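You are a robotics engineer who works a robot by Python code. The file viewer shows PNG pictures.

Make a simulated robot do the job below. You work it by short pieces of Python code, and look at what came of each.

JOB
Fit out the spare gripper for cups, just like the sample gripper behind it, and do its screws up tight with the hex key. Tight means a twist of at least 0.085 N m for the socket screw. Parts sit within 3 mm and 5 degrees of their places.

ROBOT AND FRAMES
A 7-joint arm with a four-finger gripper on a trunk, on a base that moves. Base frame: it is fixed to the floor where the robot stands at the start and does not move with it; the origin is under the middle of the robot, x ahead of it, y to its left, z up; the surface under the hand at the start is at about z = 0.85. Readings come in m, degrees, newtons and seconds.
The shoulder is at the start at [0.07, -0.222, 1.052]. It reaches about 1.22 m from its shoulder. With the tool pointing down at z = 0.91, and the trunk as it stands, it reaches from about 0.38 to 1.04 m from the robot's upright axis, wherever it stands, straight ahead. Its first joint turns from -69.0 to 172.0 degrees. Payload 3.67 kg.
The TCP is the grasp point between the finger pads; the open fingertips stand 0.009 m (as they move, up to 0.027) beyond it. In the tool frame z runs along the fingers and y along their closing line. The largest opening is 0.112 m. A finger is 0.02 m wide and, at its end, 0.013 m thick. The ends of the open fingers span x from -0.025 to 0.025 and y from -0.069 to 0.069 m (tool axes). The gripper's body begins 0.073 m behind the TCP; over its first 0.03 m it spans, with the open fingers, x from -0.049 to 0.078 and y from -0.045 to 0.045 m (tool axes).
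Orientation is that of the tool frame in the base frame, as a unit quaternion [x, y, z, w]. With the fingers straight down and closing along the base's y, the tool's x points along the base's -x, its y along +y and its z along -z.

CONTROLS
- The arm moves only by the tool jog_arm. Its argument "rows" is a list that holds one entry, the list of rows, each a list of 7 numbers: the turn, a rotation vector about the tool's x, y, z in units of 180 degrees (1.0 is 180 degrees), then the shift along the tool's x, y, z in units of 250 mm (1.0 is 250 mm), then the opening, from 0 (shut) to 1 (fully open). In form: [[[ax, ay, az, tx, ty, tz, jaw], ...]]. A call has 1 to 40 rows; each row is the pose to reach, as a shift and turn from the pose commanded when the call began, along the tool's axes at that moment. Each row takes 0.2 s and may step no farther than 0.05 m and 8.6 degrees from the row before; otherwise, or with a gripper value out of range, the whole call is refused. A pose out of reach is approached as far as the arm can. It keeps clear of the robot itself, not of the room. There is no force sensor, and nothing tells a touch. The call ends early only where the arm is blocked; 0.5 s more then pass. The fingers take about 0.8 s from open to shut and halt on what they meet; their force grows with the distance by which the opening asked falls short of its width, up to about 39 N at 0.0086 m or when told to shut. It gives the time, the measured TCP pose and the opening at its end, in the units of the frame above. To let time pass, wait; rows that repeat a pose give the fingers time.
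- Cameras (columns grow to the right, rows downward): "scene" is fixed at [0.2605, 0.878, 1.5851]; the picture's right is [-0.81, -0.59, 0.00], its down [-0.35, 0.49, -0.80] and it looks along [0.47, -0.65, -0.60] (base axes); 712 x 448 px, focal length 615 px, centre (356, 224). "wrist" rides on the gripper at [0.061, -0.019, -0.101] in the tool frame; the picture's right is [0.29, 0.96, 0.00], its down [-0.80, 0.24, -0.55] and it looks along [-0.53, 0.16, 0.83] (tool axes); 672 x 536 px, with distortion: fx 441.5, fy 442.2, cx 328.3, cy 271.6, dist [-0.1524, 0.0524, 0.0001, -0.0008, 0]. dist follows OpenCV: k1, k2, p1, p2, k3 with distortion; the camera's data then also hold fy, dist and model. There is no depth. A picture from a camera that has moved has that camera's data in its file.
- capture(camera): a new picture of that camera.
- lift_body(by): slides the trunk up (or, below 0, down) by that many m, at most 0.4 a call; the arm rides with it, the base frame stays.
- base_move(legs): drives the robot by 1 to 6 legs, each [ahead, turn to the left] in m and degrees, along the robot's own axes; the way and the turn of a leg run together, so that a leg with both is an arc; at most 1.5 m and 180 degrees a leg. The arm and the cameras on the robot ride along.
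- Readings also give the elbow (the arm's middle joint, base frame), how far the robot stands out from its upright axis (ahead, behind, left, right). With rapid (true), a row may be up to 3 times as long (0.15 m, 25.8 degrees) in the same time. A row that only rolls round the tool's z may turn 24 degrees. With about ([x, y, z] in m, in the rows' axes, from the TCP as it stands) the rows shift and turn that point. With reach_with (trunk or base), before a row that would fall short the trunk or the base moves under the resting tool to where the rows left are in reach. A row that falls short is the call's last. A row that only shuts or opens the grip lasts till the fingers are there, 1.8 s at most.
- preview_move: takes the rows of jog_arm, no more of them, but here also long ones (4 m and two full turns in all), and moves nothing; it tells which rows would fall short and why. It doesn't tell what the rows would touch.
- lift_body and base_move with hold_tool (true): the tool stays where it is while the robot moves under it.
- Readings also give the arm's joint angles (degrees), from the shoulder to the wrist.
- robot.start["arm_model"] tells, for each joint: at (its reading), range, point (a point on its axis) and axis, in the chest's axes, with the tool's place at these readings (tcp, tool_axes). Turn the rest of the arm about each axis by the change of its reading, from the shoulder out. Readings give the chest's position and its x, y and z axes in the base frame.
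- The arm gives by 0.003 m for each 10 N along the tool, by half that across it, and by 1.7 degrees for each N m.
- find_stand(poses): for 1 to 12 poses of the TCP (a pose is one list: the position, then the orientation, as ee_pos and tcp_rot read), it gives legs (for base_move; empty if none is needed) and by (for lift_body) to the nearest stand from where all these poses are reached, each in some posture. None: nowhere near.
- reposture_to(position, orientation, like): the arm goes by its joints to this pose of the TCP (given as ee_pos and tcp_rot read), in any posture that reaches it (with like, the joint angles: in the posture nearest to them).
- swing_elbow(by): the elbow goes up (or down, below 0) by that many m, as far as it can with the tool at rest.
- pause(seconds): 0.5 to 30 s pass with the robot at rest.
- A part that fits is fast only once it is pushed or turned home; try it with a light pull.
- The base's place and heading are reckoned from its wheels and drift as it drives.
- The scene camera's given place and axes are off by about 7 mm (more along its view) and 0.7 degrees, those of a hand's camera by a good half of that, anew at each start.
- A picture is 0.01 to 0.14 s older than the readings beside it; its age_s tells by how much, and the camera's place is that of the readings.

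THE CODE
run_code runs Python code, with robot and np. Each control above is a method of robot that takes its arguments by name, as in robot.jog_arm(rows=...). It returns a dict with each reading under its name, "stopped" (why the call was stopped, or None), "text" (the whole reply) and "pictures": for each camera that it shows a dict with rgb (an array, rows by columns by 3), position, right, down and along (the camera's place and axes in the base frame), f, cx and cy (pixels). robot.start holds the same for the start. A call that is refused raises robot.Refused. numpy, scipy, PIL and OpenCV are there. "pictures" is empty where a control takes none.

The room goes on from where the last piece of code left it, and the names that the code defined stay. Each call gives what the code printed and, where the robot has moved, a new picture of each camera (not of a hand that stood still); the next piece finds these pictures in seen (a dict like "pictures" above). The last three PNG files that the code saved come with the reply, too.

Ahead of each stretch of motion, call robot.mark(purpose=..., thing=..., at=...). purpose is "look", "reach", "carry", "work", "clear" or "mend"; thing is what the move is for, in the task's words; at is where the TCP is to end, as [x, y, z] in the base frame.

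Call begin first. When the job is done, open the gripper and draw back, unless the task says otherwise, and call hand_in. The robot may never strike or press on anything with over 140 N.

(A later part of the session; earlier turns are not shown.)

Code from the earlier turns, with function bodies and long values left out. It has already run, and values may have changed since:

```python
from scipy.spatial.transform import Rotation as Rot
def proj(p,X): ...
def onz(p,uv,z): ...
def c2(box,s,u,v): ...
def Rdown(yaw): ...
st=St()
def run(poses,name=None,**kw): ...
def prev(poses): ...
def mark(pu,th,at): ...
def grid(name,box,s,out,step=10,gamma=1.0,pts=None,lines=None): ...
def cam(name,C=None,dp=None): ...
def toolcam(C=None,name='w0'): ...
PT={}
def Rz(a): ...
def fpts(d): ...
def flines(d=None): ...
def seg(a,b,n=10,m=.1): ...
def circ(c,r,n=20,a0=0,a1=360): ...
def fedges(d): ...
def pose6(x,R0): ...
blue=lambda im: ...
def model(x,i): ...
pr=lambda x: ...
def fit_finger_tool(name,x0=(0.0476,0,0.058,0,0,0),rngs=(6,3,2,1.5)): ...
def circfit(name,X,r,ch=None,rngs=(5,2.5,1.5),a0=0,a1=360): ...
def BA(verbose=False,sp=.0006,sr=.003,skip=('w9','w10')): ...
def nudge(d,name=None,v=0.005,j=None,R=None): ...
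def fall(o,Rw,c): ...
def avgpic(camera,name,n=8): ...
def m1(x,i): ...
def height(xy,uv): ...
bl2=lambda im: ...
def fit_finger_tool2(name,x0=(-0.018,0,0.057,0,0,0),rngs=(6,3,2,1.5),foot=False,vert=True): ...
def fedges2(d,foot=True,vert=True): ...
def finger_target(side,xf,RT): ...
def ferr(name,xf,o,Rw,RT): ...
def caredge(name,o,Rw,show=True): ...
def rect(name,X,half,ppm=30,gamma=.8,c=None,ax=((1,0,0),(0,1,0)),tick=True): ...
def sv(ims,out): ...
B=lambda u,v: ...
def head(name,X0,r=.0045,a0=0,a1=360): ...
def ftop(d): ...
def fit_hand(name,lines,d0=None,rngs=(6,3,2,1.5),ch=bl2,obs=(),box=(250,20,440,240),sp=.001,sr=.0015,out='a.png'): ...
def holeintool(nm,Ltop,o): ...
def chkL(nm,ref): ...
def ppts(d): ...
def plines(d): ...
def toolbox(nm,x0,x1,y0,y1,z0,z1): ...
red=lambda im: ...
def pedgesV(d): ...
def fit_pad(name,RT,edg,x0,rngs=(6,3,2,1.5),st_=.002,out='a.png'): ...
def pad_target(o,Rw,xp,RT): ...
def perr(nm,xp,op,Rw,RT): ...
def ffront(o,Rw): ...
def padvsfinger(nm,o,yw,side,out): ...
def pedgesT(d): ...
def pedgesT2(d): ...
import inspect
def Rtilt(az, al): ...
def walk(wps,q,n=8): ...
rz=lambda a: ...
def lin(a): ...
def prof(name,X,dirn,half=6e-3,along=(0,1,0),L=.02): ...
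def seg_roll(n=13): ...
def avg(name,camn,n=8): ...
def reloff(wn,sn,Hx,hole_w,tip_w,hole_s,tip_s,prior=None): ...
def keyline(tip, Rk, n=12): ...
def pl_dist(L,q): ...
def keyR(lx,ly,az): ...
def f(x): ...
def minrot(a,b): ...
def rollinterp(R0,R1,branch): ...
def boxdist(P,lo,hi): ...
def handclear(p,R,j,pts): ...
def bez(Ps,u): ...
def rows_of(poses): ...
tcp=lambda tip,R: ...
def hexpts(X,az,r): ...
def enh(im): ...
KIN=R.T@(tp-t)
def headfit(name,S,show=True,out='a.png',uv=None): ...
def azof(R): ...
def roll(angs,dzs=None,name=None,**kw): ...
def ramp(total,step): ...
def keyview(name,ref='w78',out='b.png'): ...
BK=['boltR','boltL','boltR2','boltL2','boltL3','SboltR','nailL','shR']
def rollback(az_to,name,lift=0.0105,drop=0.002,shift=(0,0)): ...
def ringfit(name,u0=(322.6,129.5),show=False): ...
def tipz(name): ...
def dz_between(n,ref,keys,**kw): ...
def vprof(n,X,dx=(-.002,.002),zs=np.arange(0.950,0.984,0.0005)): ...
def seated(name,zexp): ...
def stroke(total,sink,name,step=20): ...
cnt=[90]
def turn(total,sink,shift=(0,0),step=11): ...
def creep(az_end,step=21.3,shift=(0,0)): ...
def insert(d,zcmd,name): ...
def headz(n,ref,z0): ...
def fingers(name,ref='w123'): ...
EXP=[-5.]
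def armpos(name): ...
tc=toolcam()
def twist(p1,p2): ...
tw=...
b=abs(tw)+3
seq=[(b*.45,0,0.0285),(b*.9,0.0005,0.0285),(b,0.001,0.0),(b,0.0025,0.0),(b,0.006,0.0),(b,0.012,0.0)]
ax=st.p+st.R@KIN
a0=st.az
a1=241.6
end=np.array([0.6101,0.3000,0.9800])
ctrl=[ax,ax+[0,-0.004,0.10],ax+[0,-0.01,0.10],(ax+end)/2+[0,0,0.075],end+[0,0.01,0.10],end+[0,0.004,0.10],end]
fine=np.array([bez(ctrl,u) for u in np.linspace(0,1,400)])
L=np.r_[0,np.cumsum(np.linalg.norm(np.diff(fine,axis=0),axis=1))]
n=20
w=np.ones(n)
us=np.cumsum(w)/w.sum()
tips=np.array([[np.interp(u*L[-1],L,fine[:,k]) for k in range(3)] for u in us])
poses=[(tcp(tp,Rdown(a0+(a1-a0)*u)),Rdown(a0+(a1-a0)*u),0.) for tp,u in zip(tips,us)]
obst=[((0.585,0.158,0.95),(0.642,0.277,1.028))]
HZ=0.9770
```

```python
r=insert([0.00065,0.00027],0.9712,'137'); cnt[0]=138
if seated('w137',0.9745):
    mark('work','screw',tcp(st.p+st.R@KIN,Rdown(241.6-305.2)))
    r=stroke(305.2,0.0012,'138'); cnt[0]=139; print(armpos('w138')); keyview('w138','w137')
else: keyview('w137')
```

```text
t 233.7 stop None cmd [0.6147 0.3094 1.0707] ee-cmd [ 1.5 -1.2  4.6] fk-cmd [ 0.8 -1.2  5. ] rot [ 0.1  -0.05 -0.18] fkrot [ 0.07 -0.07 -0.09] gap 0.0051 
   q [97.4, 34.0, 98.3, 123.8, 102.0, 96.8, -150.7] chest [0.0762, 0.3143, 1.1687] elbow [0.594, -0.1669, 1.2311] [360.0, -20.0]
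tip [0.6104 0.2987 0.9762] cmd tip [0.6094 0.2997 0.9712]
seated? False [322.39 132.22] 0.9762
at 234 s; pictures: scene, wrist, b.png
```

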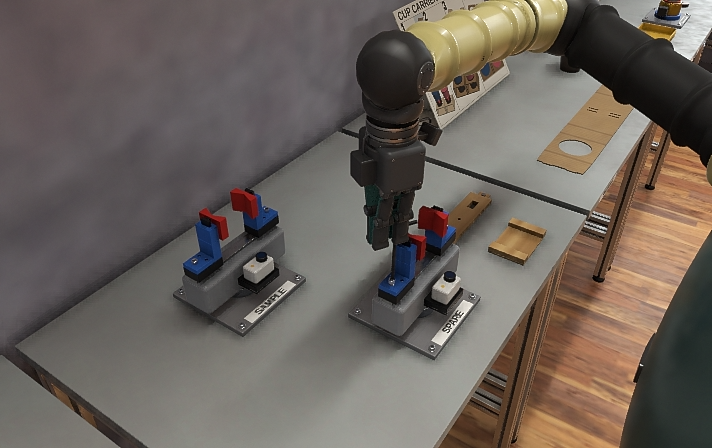

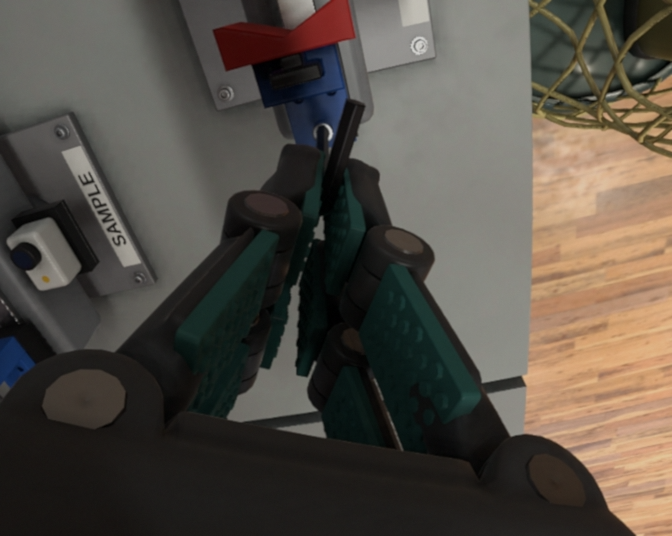

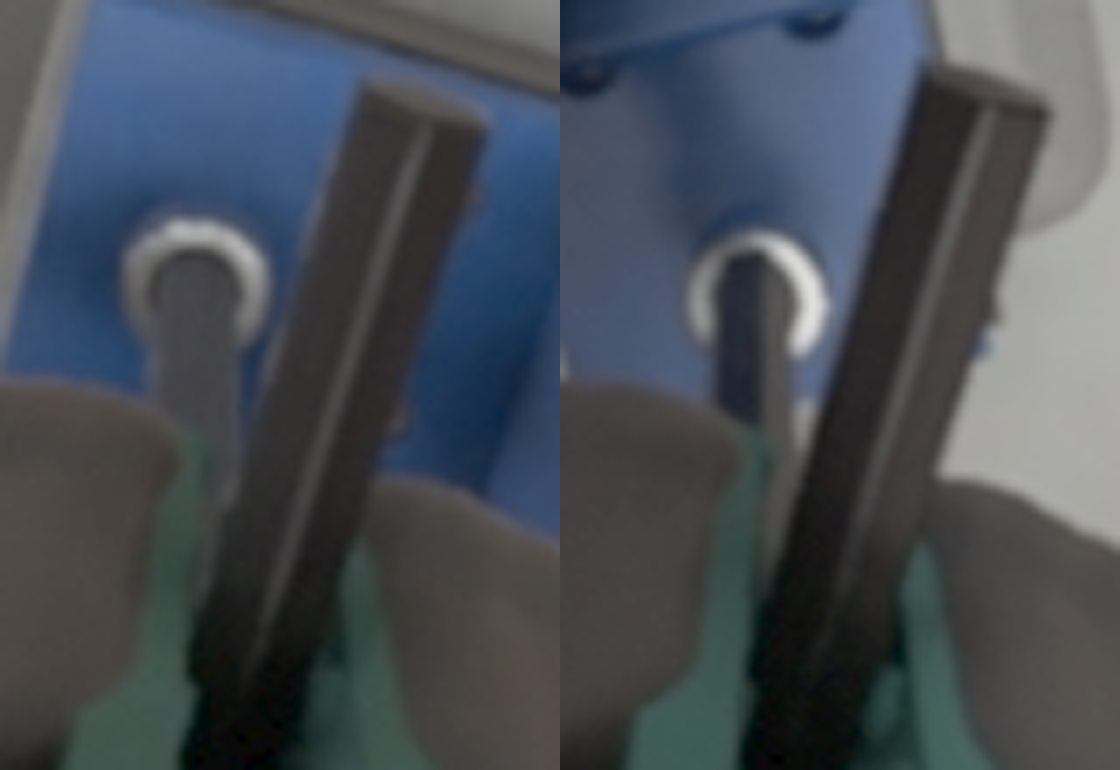

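```python
d=headfit('w137',np.array([0,0,tipz('w137')[2]]),uv=ringfit('w137',(322.6,132),show=True))
grid('w137',(304,110,342,148),22,'b.png',step=5,gamma=.8)
c=cam('w136'); EL=['boltL','boltL3','SboltR']+[onz(c,u,z) for u,z in [((140,273),.8636),((74,111),.857),((433,56),.857),((50,274),.925),((219,105),.857)]]
dz_between('w137','w136',EL,half=8)
```

```text
w137 [322.39 132.22   8.12] 29 0.22
head px [322.3857 132.2209] tip-head [-0.15 -0.56  0.  ]
w137 vs w136 n 8 rms 0.13 tip move [-0.86 -0.69 -4.76]
at 234 s; pictures: a.png, b.png
```

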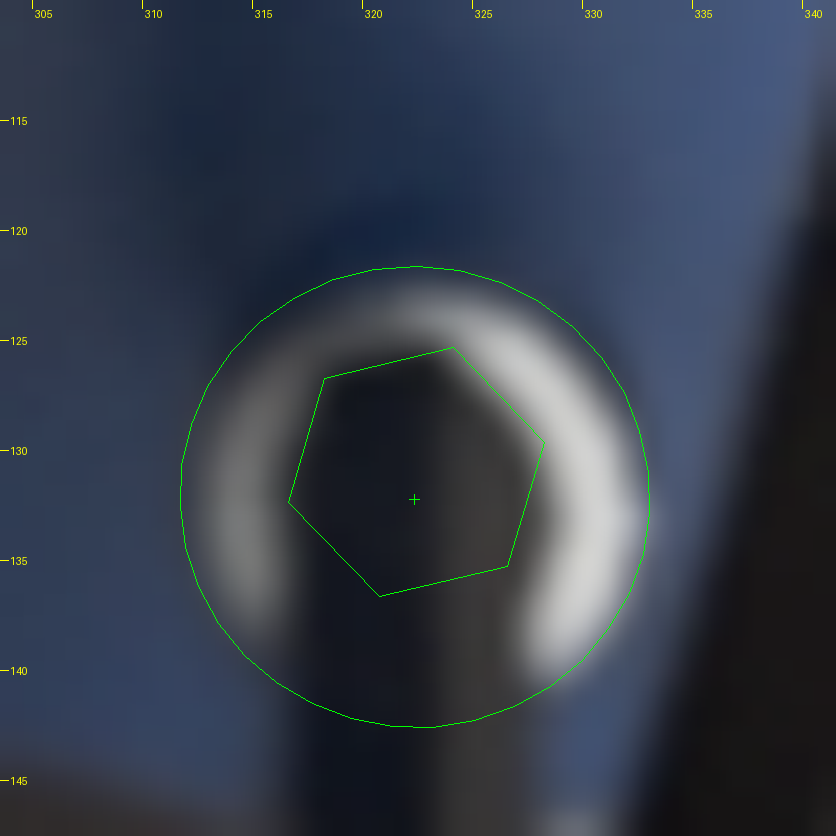

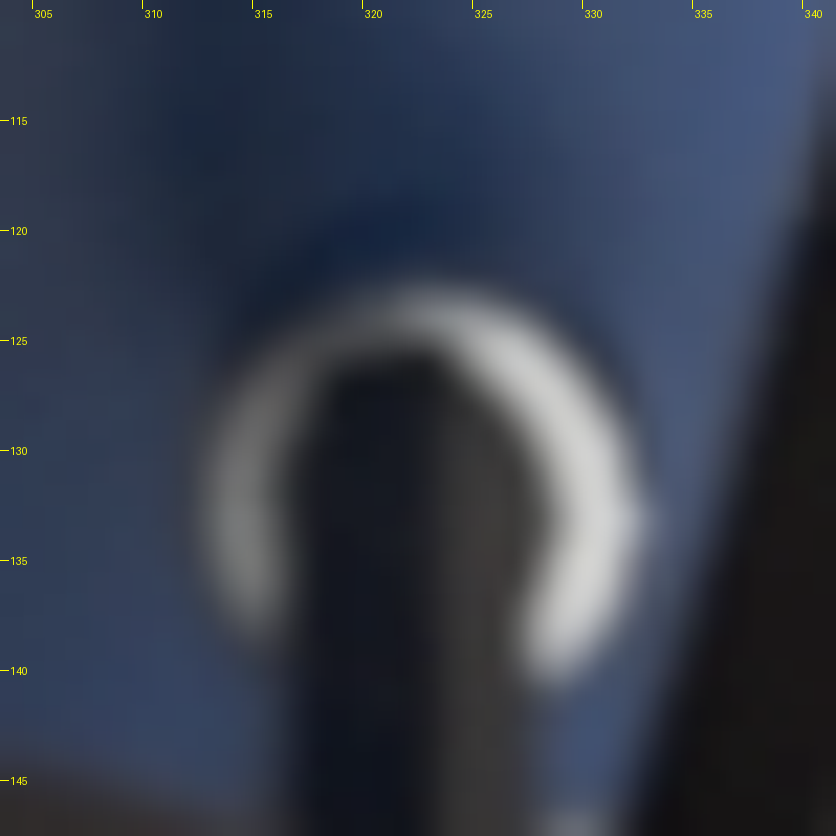

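```python
p0=st.p.copy()
poses=[(p0+np.array(x)*1e-3,st.R,0.0) for x in ([0.1,0.3,3.8],[0.3,0.85,3.8],[0.3,0.85,1.5],[0.3,0.85,-0.8])]
r=run(poses,'138'); avg('w138','wrist',4); cnt[0]=139
dz_between('w138','w136',EL,half=8); print(tipz('w138'), ringfit('w138',(322.6,132)))
grid('w138',(304,110,342,148),22,'b.png',step=5,gamma=.8)
```

```text
t 234.9 stop None cmd [0.615  0.3102 1.0699] ee-cmd [1.  0.6 1.8] fk-cmd [1.5 0.1 1.4] rot [ 0.04  0.05 -0.18] fkrot [ 0.02  0.01 -0.19] gap 0.0051 
   q [97.0, 33.8, 98.6, 123.7, 101.8, 97.1, -150.5] chest [0.0769, 0.3153, 1.1655] elbow [0.5936, -0.1669, 1.2275] [360.0, -20.0]
w138 vs w136 n 8 rms 0.14 tip move [-0.53  0.66 -8.36]
[0.6111 0.2996 0.9719] [322.4791 132.0096]
at 235 s; pictures: scene, wrist, b.png
```

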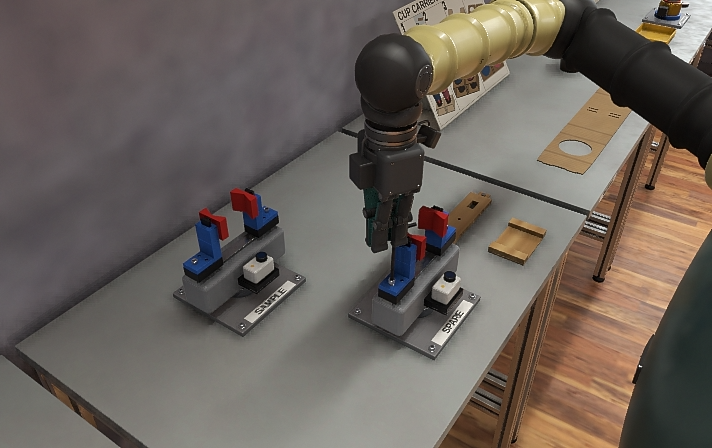

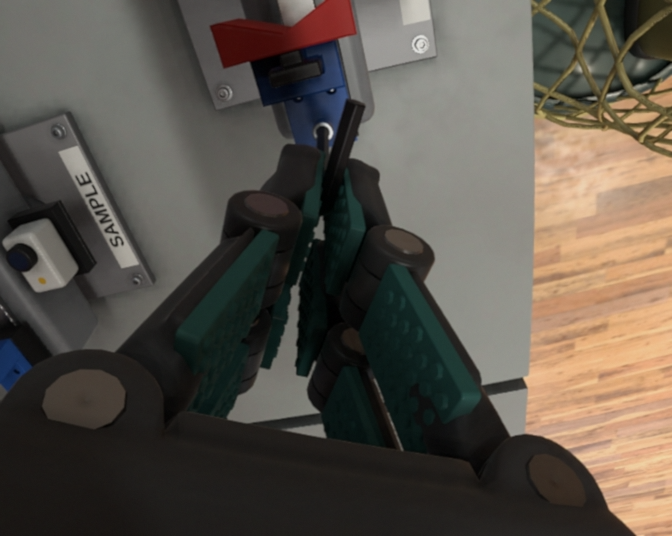

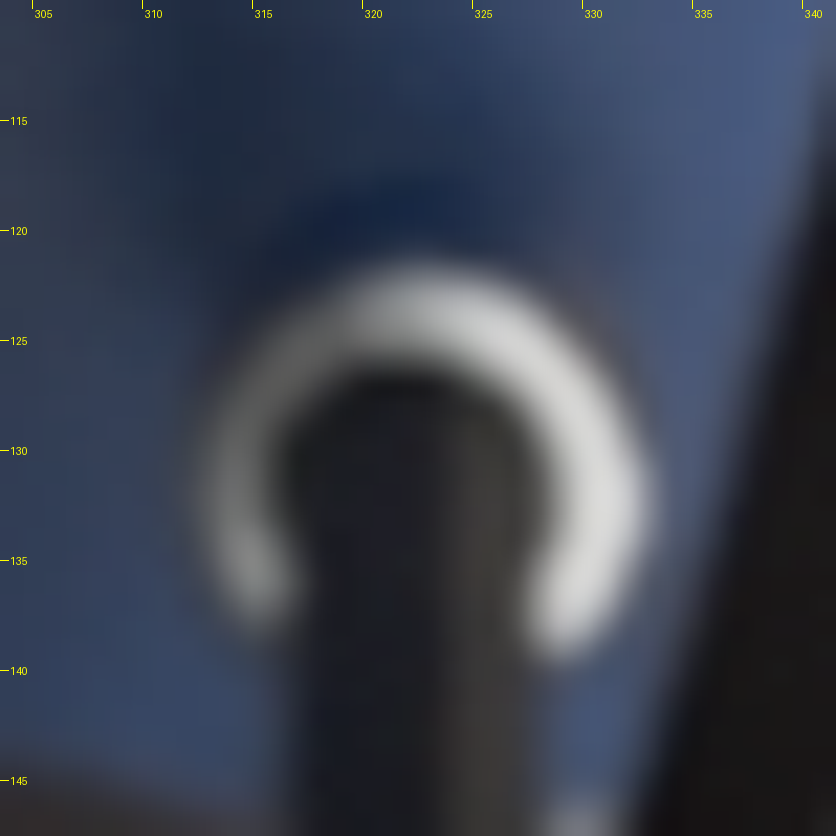

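```python
mark('work','screw',tcp(st.p+st.R@KIN,Rdown(241.6-305.2)))
r=stroke(305.2,0.0018,'139'); print(armpos('w139')); keyview('w139','w138')
if r['finger_gap']<0.0053 and not r['stopped']:
    r=rollback(241.6,'140',lift=0.0100,drop=0.002)
    dz_between('w140','w136',EL,half=8); print(tipz('w140'))
    HZ=0.9755-0.0007
    d=headfit('w140',np.array([0,0,HZ]),uv=ringfit('w140',(322.6,129),show=True))
```

```text
t 238.6 stop None cmd [0.6049 0.3104 1.0681] ee-cmd [1.9 0.5 2. ] fk-cmd [0.8 0.5 1.7] rot [-0.15  0.17 -0.43] fkrot [-0.19  0.3  -0.4 ] gap 0.0051 
   q [120.7, 32.3, 73.2, 124.8, 112.1, 76.6, 149.8] chest [0.0764, 0.3156, 1.166] elbow [0.5474, -0.1565, 1.3921] [60.0, -330.0]
tip [0.6099 0.3007 0.9704] az -63.599999999999994
w139 [322.55 132.61   8.2 ] 29 0.16
[-8.9 10.4]
t 242.2 stop None cmd [0.615  0.3102 1.0761] ee-cmd [ 1.3 -0.1  0.8] fk-cmd [0.9 0.3 1.9] rot [0.02 0.3  0.08] fkrot [ 0.08  0.19 -0.02] gap 0.0051 
   q [96.1, 33.6, 100.1, 123.5, 101.9, 98.3, -150.5] chest [0.0765, 0.3154, 1.168] elbow [0.594, -0.1645, 1.2216] [360.0, -20.0]
w140 vs w136 n 8 rms 0.09 tip move [-0.65  0.98 -2.56]
[0.611  0.3    0.9777]
w140 [322.3  127.6    8.03] 29 0.16
head px [322.2998 127.604 ] tip-head [0.08 0.83 2.88]
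at 242 s; pictures: scene, wrist, b.png, a.png
```

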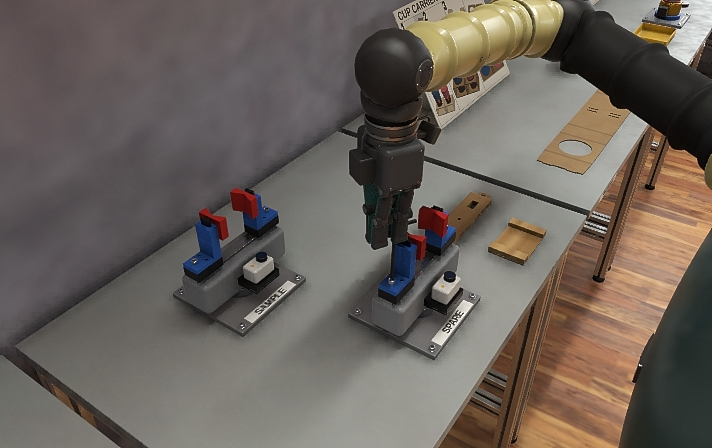

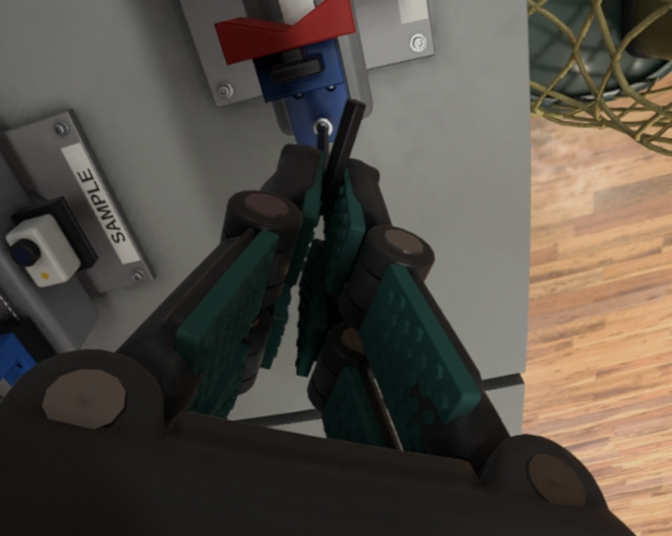

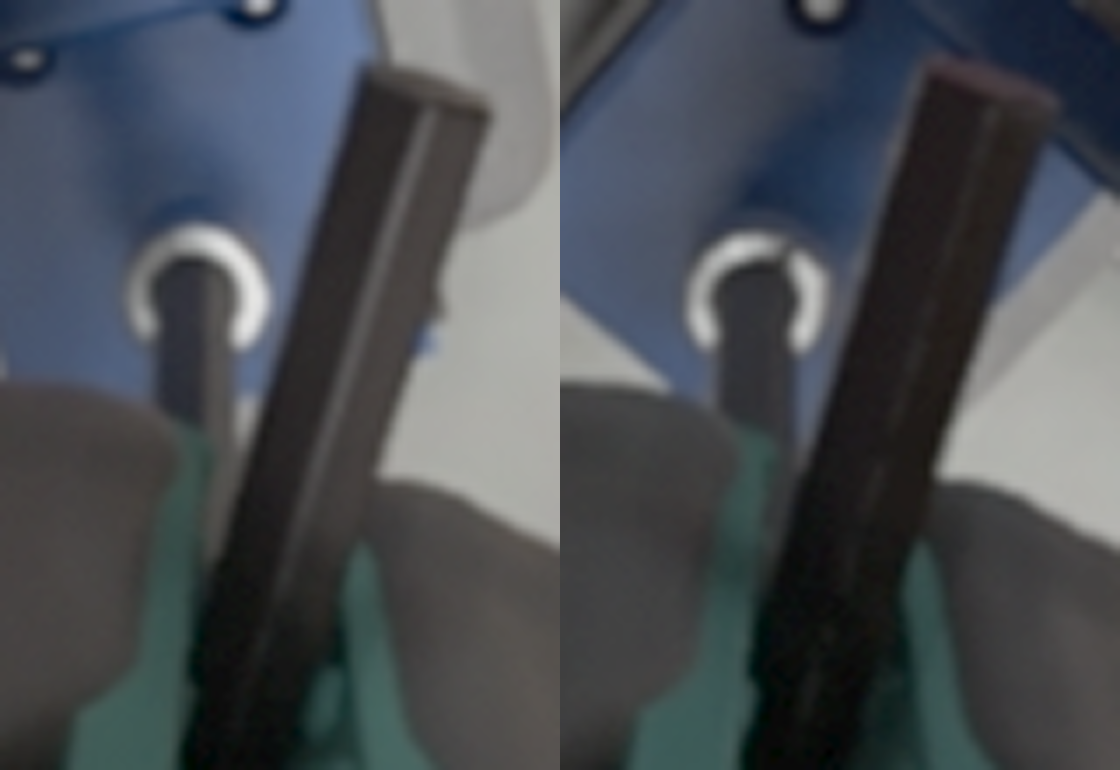

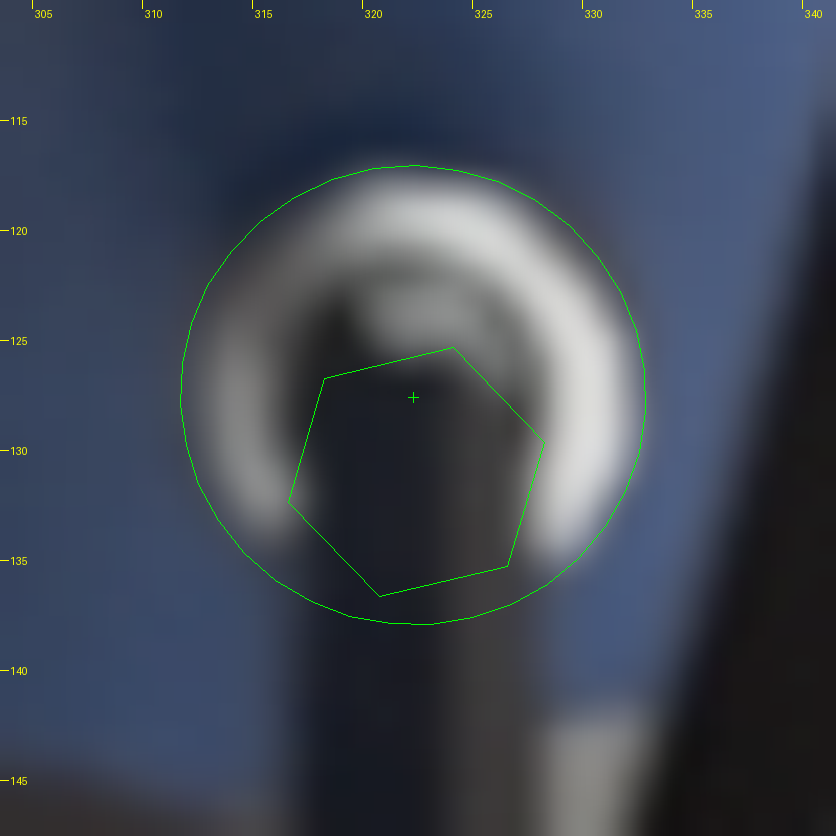

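```python
c=cam('w139'); print({k:proj(c,PT[k])[0].round(0).tolist() for k in BK})
def cycle(d,k,last=False):
    """k: strokes done so far on the left screw"""
    zf=0.9717-0.00083*k; n=cnt[0]; cnt[0]+=3
    r=insert(d,zf-0.0028,str(n)); dz_between('w%d'%n,'w136',EL,half=8)
    if not seated('w%d'%n,zf):
        grid('w%d'%n,(304,110,342,148),22,'b.png',step=5,gamma=.8); return None
    if last: return 'w%d'%n
    return go(k,n+1)
def go(k,n):
    r=stroke(305.2,0.0009,str(n)); ap=armpos('w%d'%n); print('arm',ap)
    if r['finger_gap']>0.0053 or r['stopped'] or abs(ap.mean()-.6)>1.2: keyview('w%d'%n,'w138'); return None
    r=rollback(241.6,str(n+1),lift=0.0095,drop=0.002); nm='w%d'%(n+1)
    dz_between(nm,'w136',EL,half=8); print(tipz(nm))
    return headfit(nm,np.array([0,0,0.9755-0.00083*(k+1)]),uv=ringfit(nm,(322.6,129),show=True))
cnt[0]=141; KIN[0]=0.0109
d=cycle([0.0001,0.0007],1)
```

```text
{'boltR': [561.0, -17.0], 'boltL': [409.0, 138.0], 'boltR2': [413.0, -227.0], 'boltL2': [255.0, 3.0], 'boltL3': [255.0, 0.0], 'SboltR': [62.0, -200.0], 'nailL': [711.0, -692.0], 'shR': [2558.0, -4271.0]}
t 243.1 stop None cmd [0.6149 0.3095 1.0676] ee-cmd [ 3.2 -0.7  3.1] fk-cmd [ 2.4 -0.6  3.8] rot [ 0.12  0.36 -0.18] fkrot [ 0.07  0.33 -0.34] gap 0.0051 
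   q [95.7, 33.8, 99.6, 123.6, 101.4, 97.9, -150.4] chest [0.0769, 0.3148, 1.1683] elbow [0.5952, -0.1657, 1.2193] [330.0, -20.0]
tip [0.6115 0.2995 0.9719] cmd tip [0.6097 0.3    0.9681]
w141 vs w136 n 7 rms 0.15 tip move [-0.35  0.48 -9.12]
seated? True [322.58 132.68] 0.9711
t 246.9 stop None cmd [0.6049 0.3097 1.0667] ee-cmd [1.4 0.4 3.9] fk-cmd [ 0.6 -0.8  3.1] rot [0.2  0.09 0.34] fkrot [0.1  0.14 0.33] gap 0.0051 
   q [118.5, 33.0, 75.5, 125.0, 110.8, 78.2, 149.9] chest [0.0764, 0.3139, 1.1667] elbow [0.5502, -0.1601, 1.3782] [60.0, -330.0]
tip [0.6101 0.2993 0.9702] az -63.599999999999994
w142 [322.07 132.72   8.19] 29 0.15
arm [-8.8 10.5]
t 250.7 stop None cmd [0.6149 0.3095 1.0742] ee-cmd [ 3.2 -1.1  0.2] fk-cmd [ 1.5 -1.1 -0.1] rot [ 0.12  0.36 -0.02] fkrot [ 0.05  0.39 -0.18] gap 0.0051 
   q [95.2, 33.6, 101.0, 123.4, 101.7, 99.1, -150.4] chest [0.0763, 0.3146, 1.1643] elbow [0.5952, -0.1661, 1.2136] [330.0, -20.0]
w143 vs w136 n 8 rms 0.08 tip move [ 0.08 -0.47 -5.59]
[0.6117 0.2986 0.9747]
w143 [323.77 131.66   8.36] 29 0.14
head px [323.774  131.6593] tip-head [ 0.54 -0.57  0.82]
at 251 s; pictures: scene, wrist, a.png
```

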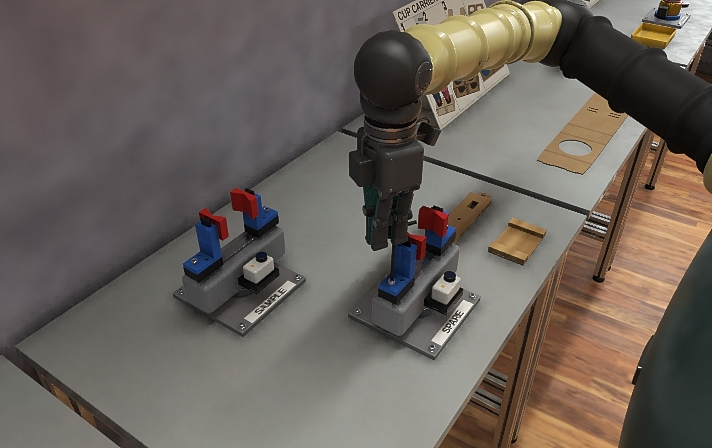

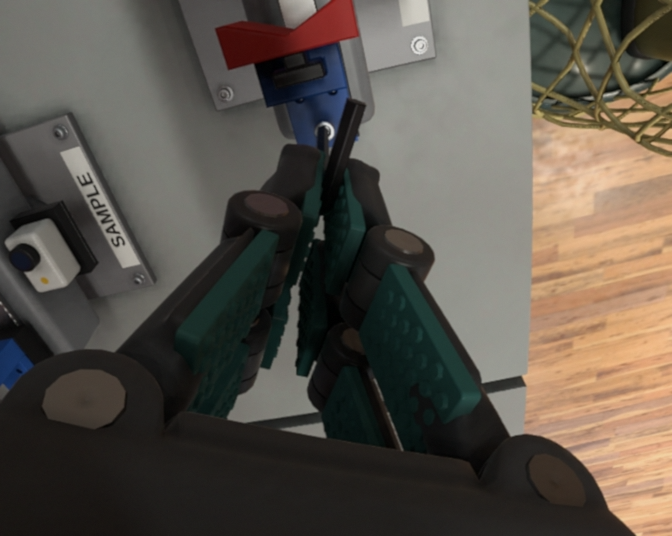

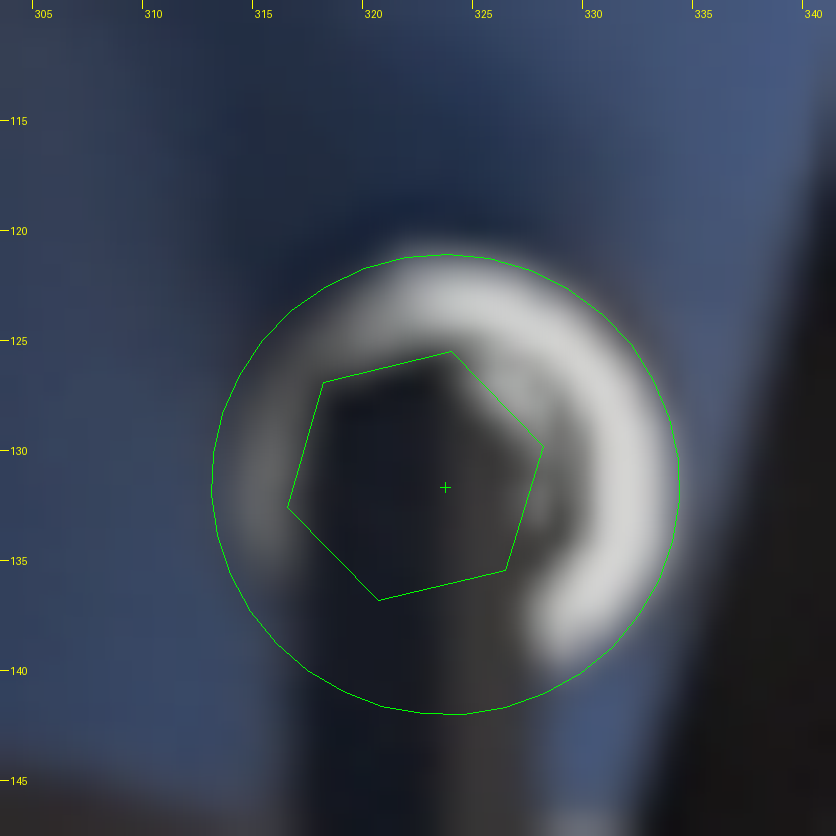

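```python
def go(k,n):
    r=stroke(305.2,0.0009,str(n)); ap=armpos('w%d'%n); print('arm',ap)
    if r['finger_gap']>0.0053 or r['stopped'] or abs(ap.mean()-.6)>1.2: keyview('w%d'%n,'w138'); return None
    r=rollback(241.6,str(n+1),lift=0.0110,drop=0.002); nm='w%d'%(n+1)
    dz_between(nm,'w136',EL,half=8); print(tipz(nm))
    return headfit(nm,np.array([0,0,0.9755-0.00083*(k+1)]),uv=ringfit(nm,(322.6,129),show=True))
KIN[0]=0.0108
d=cycle([0.0006,-0.00045],2)
```

```text
t 251.5 stop None cmd [0.6143 0.31   1.0667] ee-cmd [ 2.6 -0.6  3.3] fk-cmd [ 1.1 -0.1  2.7] rot [-0.08  0.25  0.08] fkrot [-0.03  0.26  0.12] gap 0.0051 
   q [95.0, 33.5, 100.6, 123.6, 101.2, 98.8, -150.5] chest [0.0758, 0.3147, 1.1645] elbow [0.5975, -0.1645, 1.2118] [360.0, -20.0]
tip [0.6098 0.3003 0.9699] cmd tip [0.6091 0.3005 0.9672]
w144 vs w136 n 8 rms 0.11 tip move [ -0.53   0.32 -10.06]
seated? True [322.25 132.74] 0.9702
t 255.3 stop None cmd [0.6044 0.3102 1.0658] ee-cmd [ 1.8 -0.4  2.6] fk-cmd [ 1.2 -0.9  2.3] rot [ 0.05 -0.36 -0.27] fkrot [ 0.03 -0.24 -0.27] gap 0.0051 
   q [116.2, 33.4, 77.8, 125.3, 109.2, 80.0, 151.6] chest [0.0771, 0.3142, 1.1673] elbow [0.5538, -0.1631, 1.3622] [60.0, -330.0]
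tip [0.6107 0.2996 0.9687] az -63.599999999999994
w145 [321.97 133.59   8.23] 29 0.16
arm [-8.8 10.4]
t 259.2 stop None cmd [0.6143 0.31   1.0748] ee-cmd [ 2.1 -0.1 -0.3] fk-cmd [0.6 0.3 1.6] rot [ 0.14  0.11 -0.12] fkrot [ 0.15  0.16 -0.12] gap 0.0051 
   q [93.3, 33.4, 102.3, 123.9, 100.4, 100.0, -149.9] chest [0.0765, 0.3157, 1.173] elbow [0.5985, -0.1662, 1.2084] [330.0, -20.0]
w146 vs w136 n 8 rms 0.11 tip move [-1.58  0.07 -4.26]
[0.6101 0.2992 0.976 ]
w146 [320.62 129.71   8.09] 25 0.22
head px [320.623  129.7063] tip-head [-0.82  0.16  2.98]
at 259 s; pictures: scene, wrist, a.png
```

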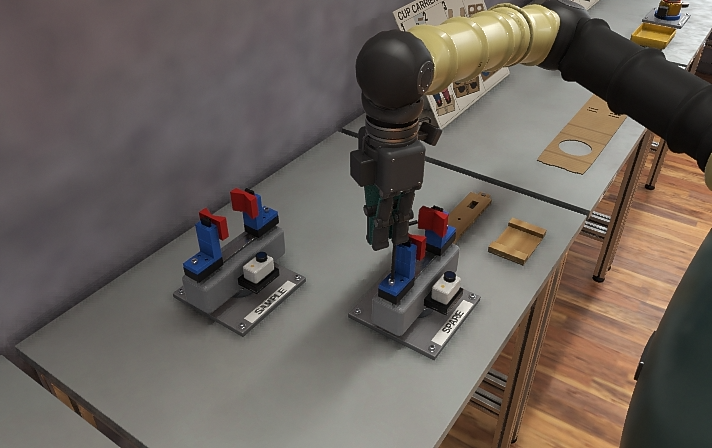

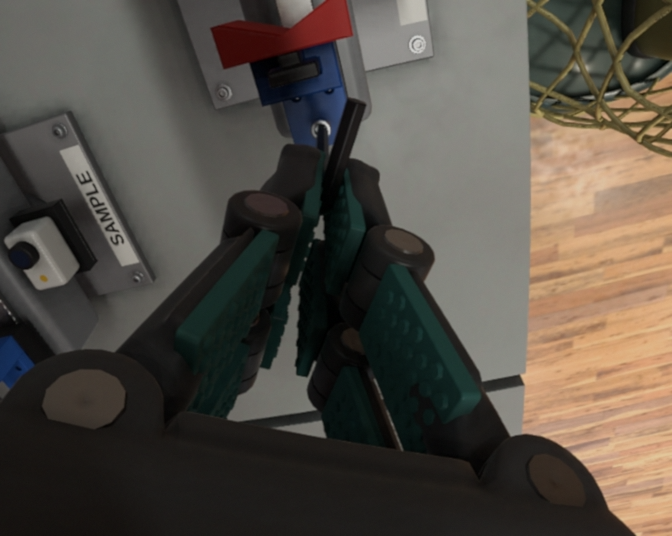

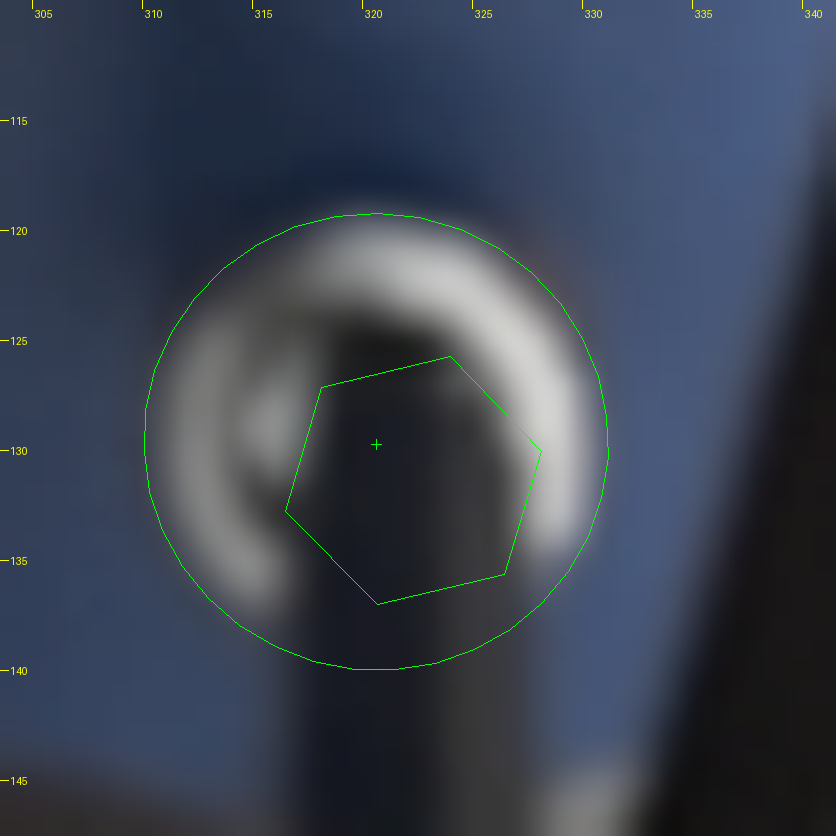

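```python
KIN[0]=0.0105
def seated(name,zexp):
    u=ringfit(name,(322.4,133)); z=tipz(name)[2]
    ok=abs(u[0]-322.3)<1.1 and 131<u[1]<135 and z<zexp+0.0013
    print('seated?',ok,u.round(2),round(z,4)); return ok
d=cycle([-0.0007,0.00035],3)
```

```text
t 260.1 stop None cmd [0.615  0.3096 1.0659] ee-cmd [ 1.1 -0.8  2.6] fk-cmd [0.4 0.3 3.3] rot [-0.02  0.15 -0.28] fkrot [ 0.04  0.08 -0.17] gap 0.0051 
   q [93.0, 33.5, 101.7, 124.1, 99.7, 99.6, -149.9] chest [0.0765, 0.3156, 1.1731] elbow [0.5984, -0.1659, 1.2056] [360.0, -20.0]
tip [0.6102 0.3008 0.9697] cmd tip [0.61   0.3004 0.9664]
w147 vs w136 n 8 rms 0.13 tip move [ -0.76   0.04 -10.88]
seated? True [321.87 133.62] 0.9694
t 263.8 stop None cmd [0.6053 0.3098 1.065 ] ee-cmd [ 1.8 -0.8  4.4] fk-cmd [ 1.1 -0.6  3.9] rot [-0.06  0.11 -0.01] fkrot [-0.19  0.02  0.09] gap 0.0051 
   q [112.6, 33.8, 80.9, 125.2, 107.5, 82.7, 152.1] chest [0.077, 0.3146, 1.1735] elbow [0.5655, -0.1684, 1.3432] [20.0, -330.0]
tip [0.6111 0.2995 0.9695] az -63.599999999999994
w148 [322.19 134.37   8.18] 29 0.13
arm [-8.9 10.1]
t 267.6 stop None cmd [0.615  0.3096 1.074 ] ee-cmd [ 1.6 -0.7  0.1] fk-cmd [1.5 0.2 0.7] rot [0.04 0.05 0.14] fkrot [-0.02  0.1   0.19] gap 0.0051 
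   q [94.0, 33.7, 100.3, 124.2, 99.9, 98.5, -150.4] chest [0.0779, 0.3156, 1.1816] elbow [0.5979, -0.168, 1.2198] [330.0, -20.0]
w149 vs w136 n 8 rms 0.09 tip move [-0.6  -0.4  -5.14]
[0.6112 0.299  0.9751]
w149 [322.82 130.56   8.06] 29 0.15
head px [322.8205 130.556 ] tip-head [ 0.25 -0.17  2.93]
at 268 s; pictures: scene, wrist, a.png
```

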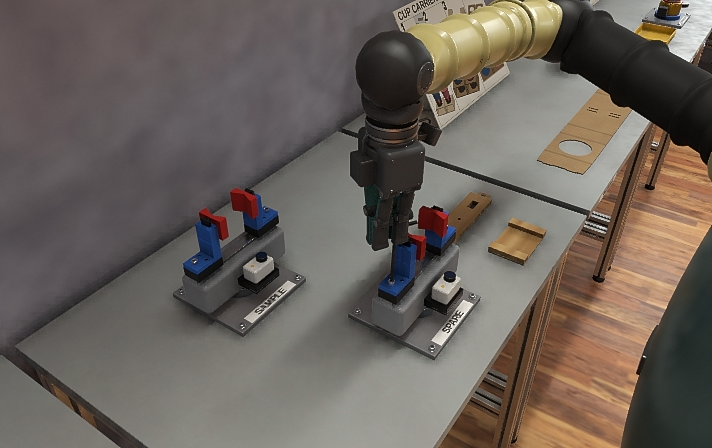

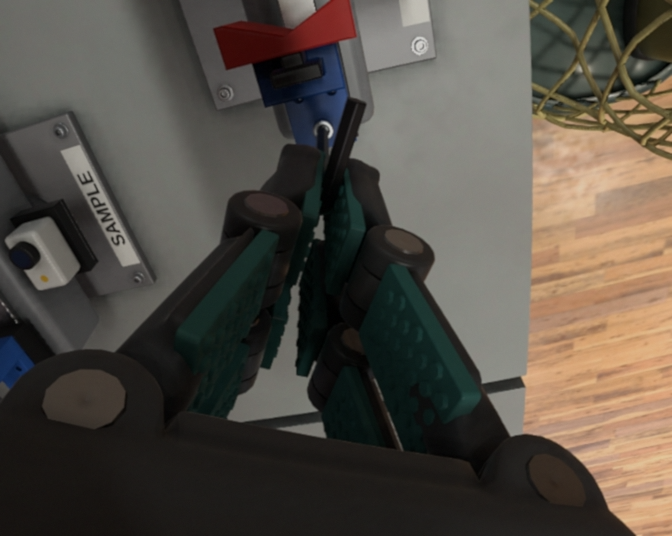

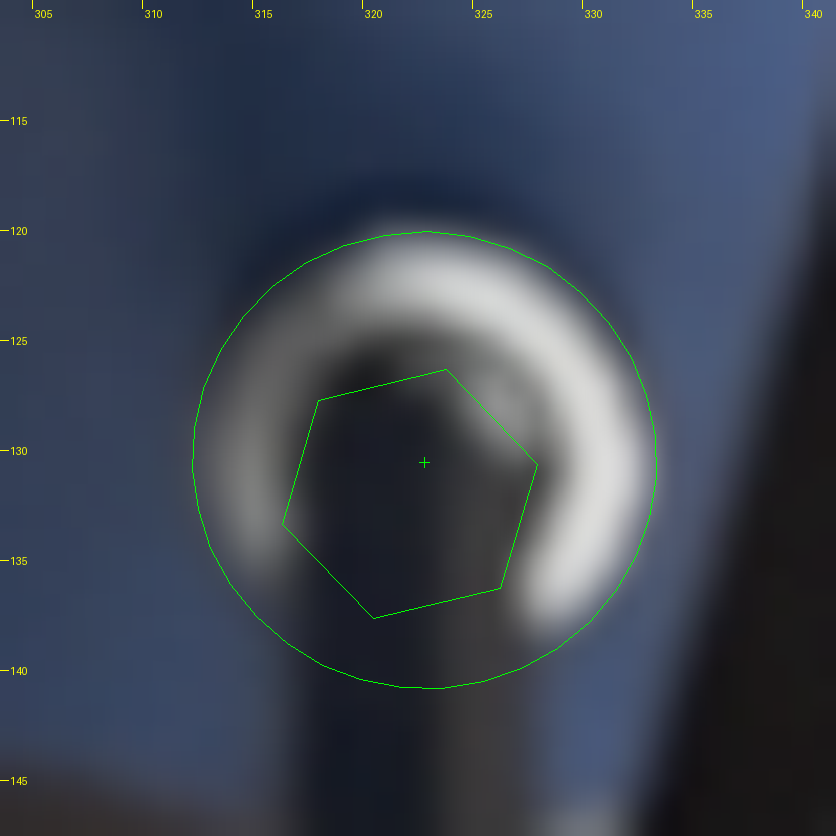

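```python
KIN[0]=0.0101
def seated(name,zexp):
    u=ringfit(name,(322.2,134)); z=tipz(name)[2]
    ok=abs(u[0]-322.1)<1.2 and 132<u[1]<136 and z<zexp+0.0013
    print('seated?',ok,u.round(2),round(z,4)); return ok
d=cycle([0.00045,0.0002],4)
```

```text
t 268.6 stop None cmd [0.6146 0.3094 1.0651] ee-cmd [ 0.9 -1.1  3.5] fk-cmd [1.6 0.4 3.1] rot [-0.1  -0.17 -0.18] fkrot [-0.05  0.04 -0.13] gap 0.0051 
   q [93.7, 33.7, 99.8, 124.3, 99.3, 98.1, -150.1] chest [0.077, 0.3151, 1.1812] elbow [0.5982, -0.1666, 1.2167] [360.0, -20.0]
tip [0.6112 0.3009 0.9687] cmd tip [0.6097 0.3006 0.9656]
w150 vs w136 n 8 rms 0.15 tip move [ -0.73  -0.27 -11.87]
seated? True [321.98 134.11] 0.9684
t 272.4 stop None cmd [0.6053 0.3096 1.0642] ee-cmd [0.4 0.2 2.4] fk-cmd [ 0.7 -0.8  2.4] rot [-0.33 -0.12  0.34] fkrot [-0.32 -0.06  0.48] gap 0.0051 
   q [112.5, 33.7, 80.0, 125.5, 106.8, 82.0, 151.9] chest [0.0767, 0.3147, 1.1794] elbow [0.5652, -0.1661, 1.3469] [20.0, -330.0]
tip [0.6106 0.2993 0.9671] az -63.599999999999994
w151 [321.27 135.32   8.22] 29 0.19
arm [-9.1 11.7]
t 276.1 stop None cmd [0.6146 0.3094 1.0732] ee-cmd [ 1.3  0.6 -0.3] fk-cmd [0.7 0.8 0.7] rot [-0.02  0.15  0.23] fkrot [0.04 0.07 0.16] gap 0.0051 
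   q [92.0, 33.5, 101.7, 124.3, 98.7, 99.6, -150.2] chest [0.076, 0.3158, 1.1865] elbow [0.5985, -0.1642, 1.2106] [360.0, -20.0]
w152 vs w136 n 8 rms 0.08 tip move [-0.9  -0.4  -6.46]
[0.6111 0.2994 0.9738]
w152 [322.4  130.55   7.95] 29 0.18
head px [322.401  130.5453] tip-head [0.28 0.36 2.44]
at 276 s; pictures: scene, wrist, a.png
```

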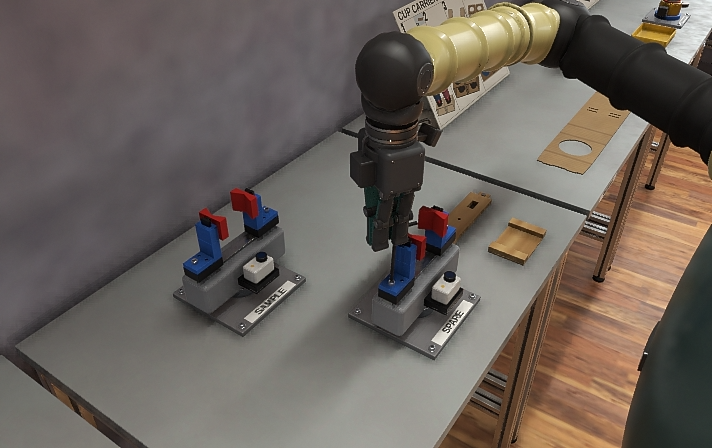

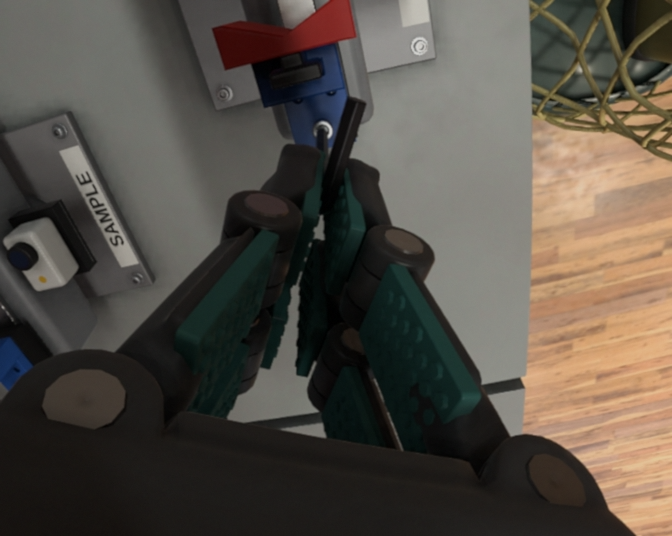

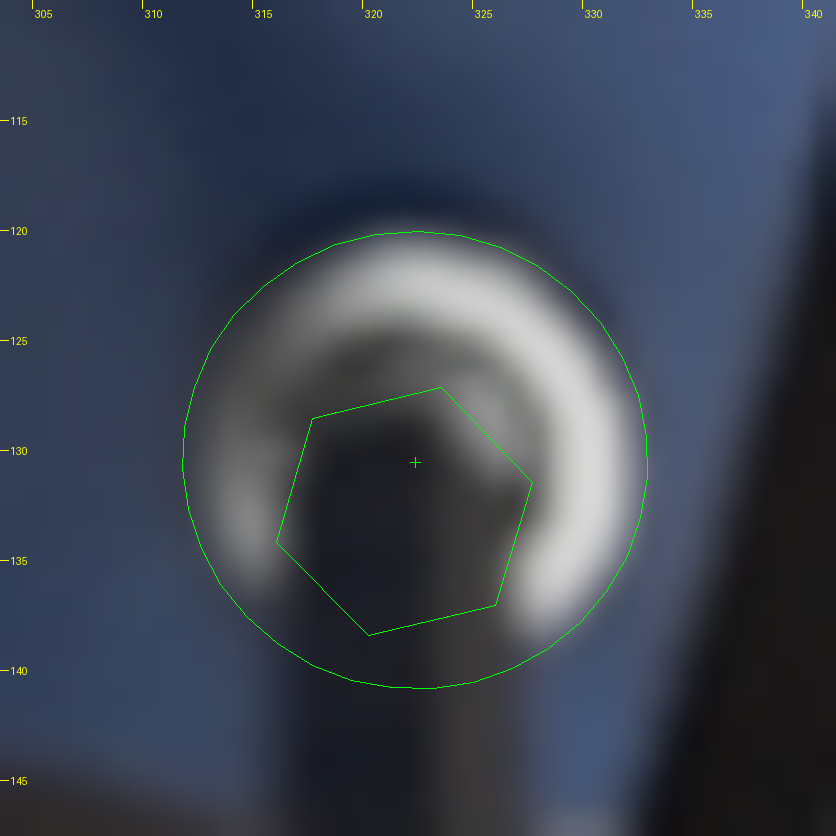

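```python
KIN[0]=0.0096
def seated(name,zexp):
    u=ringfit(name,(322.0,135)); z=tipz(name)[2]
    ok=abs(u[0]-321.9)<1.2 and 133<u[1]<137 and z<zexp+0.0013
    print('seated?',ok,u.round(2),round(z,4)); return ok
_rf=ringfit
def ringfit(name,u0=(322,135),show=False):
    try: return _rf(name,u0,show)
    except Exception: return np.array([np.nan,np.nan])
nm=cycle([0.00045,0.0007],5,last=True)
if nm:
    EXP[0]=1.0; base_ap=armpos(nm).mean(); REF=nm; print('base',base_ap)
    r,lag,nm=turn(150,0.0004,step=15); print('twist px',lag+.4-base_ap)
    if abs(lag+.4-base_ap)<1.0:
        st.j=0.0285
        for a in (78,77.2):
            r,lag,nm=turn(a,0.0002,step=13); print('twist px',lag+.4-base_ap,fingers(nm,REF)); EXP[0]=lag
            if abs(lag+.4-base_ap)>1.5: break
    keyview(nm,REF)
```

```text
t 277.0 stop None cmd [0.6141 0.3087 1.0643] ee-cmd [ 1.2 -1.4  3.2] fk-cmd [0.5 0.2 2.4] rot [ 0.2   0.01 -0.02] fkrot [ 0.1   0.1  -0.06] gap 0.0051 
   q [91.6, 33.8, 101.2, 124.6, 98.1, 99.1, -150.1] chest [0.0756, 0.3159, 1.1865] elbow [0.5966, -0.166, 1.2101] [360.0, -20.0]
tip [0.6098 0.3007 0.9671] cmd tip [0.6095 0.3003 0.9647]
w153 vs w136 n 8 rms 0.16 tip move [ -0.98  -0.73 -12.65]
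seated? True [321.58 135.27] 0.9676
base 0.5500000000005763
156 t 279.3 az 91.6 gap 0.0051 arm [-9.1 10.1] ring [321.  136.6] tipz 0.9688 dz 4.5 yaw lag fk/ee 0.1 0.01 j7 -1.9 None
twist px -0.05000000000000071
157 t 280.8 az 13.6 gap 0.0051 arm [-9.4 10.3] ring [322.  136.5] tipz 0.9661 dz 2.0 yaw lag fk/ee 0.08 -0.06 j7 77.1 None
twist px -0.10000000000000142 [-1.2  0.8]
158 t 282.4 az -63.6 gap 0.0051 arm [-12.4   8.1] ring [320.7 136.2] tipz 0.9655 dz 1.5 yaw lag fk/ee 0.05 -0.01 j7 153.4 None
twist px -2.7000000000000384 [-0.8  1. ]
at 282 s; pictures: scene, wrist, b.png
```

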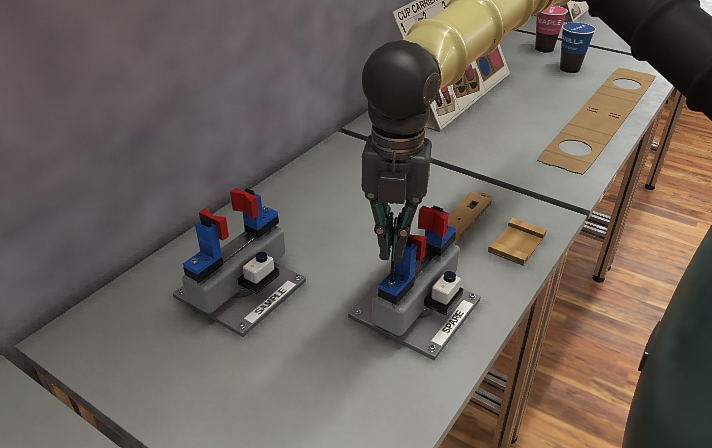

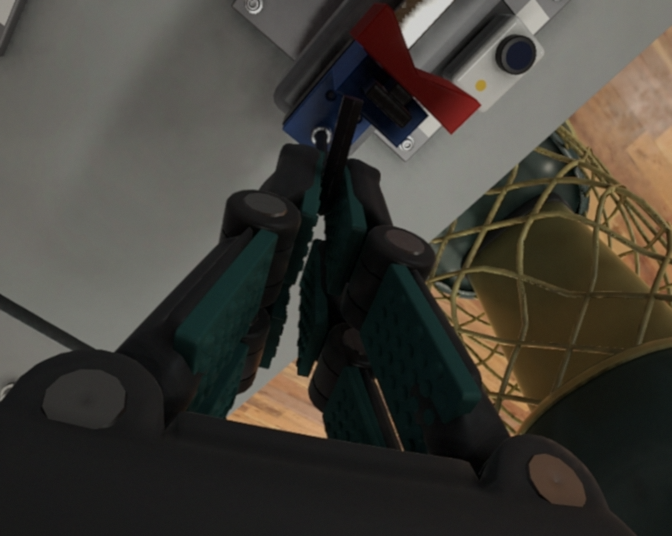

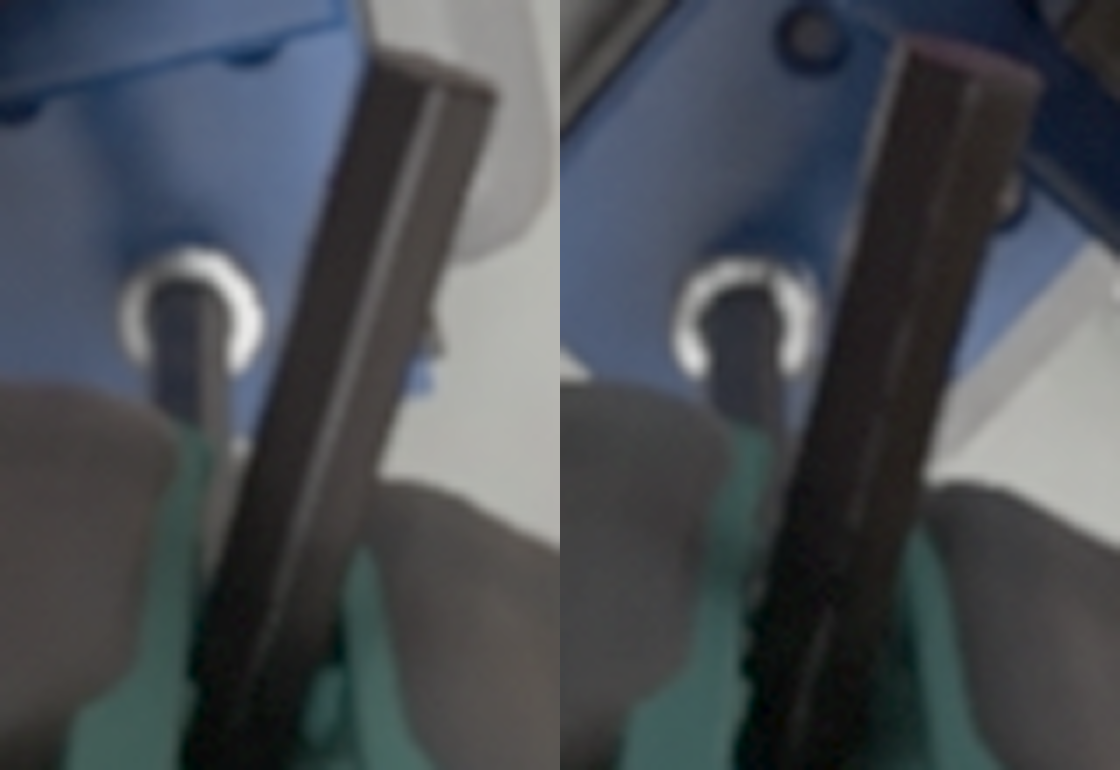

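```python
_Rd=Rdown; PITCH=[0.0]
def Rdown(az): return _Rd(az)@Rot.from_euler('y',PITCH[0],degrees=True).as_matrix()
KIN[0]=0.0090
ax=st.p+st.R@KIN; a0=st.az; a1=243.2; poses=[]
for a,z,pt in [(3.0,0.001,0.0),(4.5,0.005,0.3),(5,0.010,0.6)]:
    PITCH[0]=pt; poses.append((tcp(ax+[0,0,z],Rdown(a0+a)),Rdown(a0+a),0.))
A=a0+5+ramp(a1-a0-5,24.5); n=len(A)
for i,a in enumerate(A):
    PITCH[0]=0.6+1.7*(i+1)/n; z=0.011-0.002*np.clip((i-(n-4))/3,0,1)
    poses.append((tcp(ax+[0,0,z],Rdown(a)),Rdown(a),0.))
r=run(poses,'159',rapid=True); st.az=a1; avg('w159','wrist',4); cnt[0]=160
dz_between('w159','w136',EL,half=8); print(tipz('w159'))
d=headfit('w159',np.array([0,0,0.9755-0.005]),uv=ringfit('w159',(322,132),show=True))
```

```text
t 286.5 stop None cmd [0.6151 0.3124 1.072 ] ee-cmd [ 1.9 -0.9  1.2] fk-cmd [ 0.1 -1.9  1. ] rot [0.2  0.13 0.12] fkrot [0.22 0.07 0.08] gap 0.0051 
   q [93.6, 32.6, 99.5, 123.4, 100.0, 99.7, -151.6] chest [0.0763, 0.3136, 1.1884] elbow [0.6009, -0.1565, 1.2221] [330.0, -20.0]
w159 vs w136 n 8 rms 0.1 tip move [-1.83 -1.16 -6.81]
[0.6107 0.2996 0.9734]
w159 [320.79 132.46   7.91] 29 0.14
head px [320.7909 132.463 ] tip-head [-0.14  0.53  2.95]
at 286 s; pictures: scene, wrist, a.png
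```

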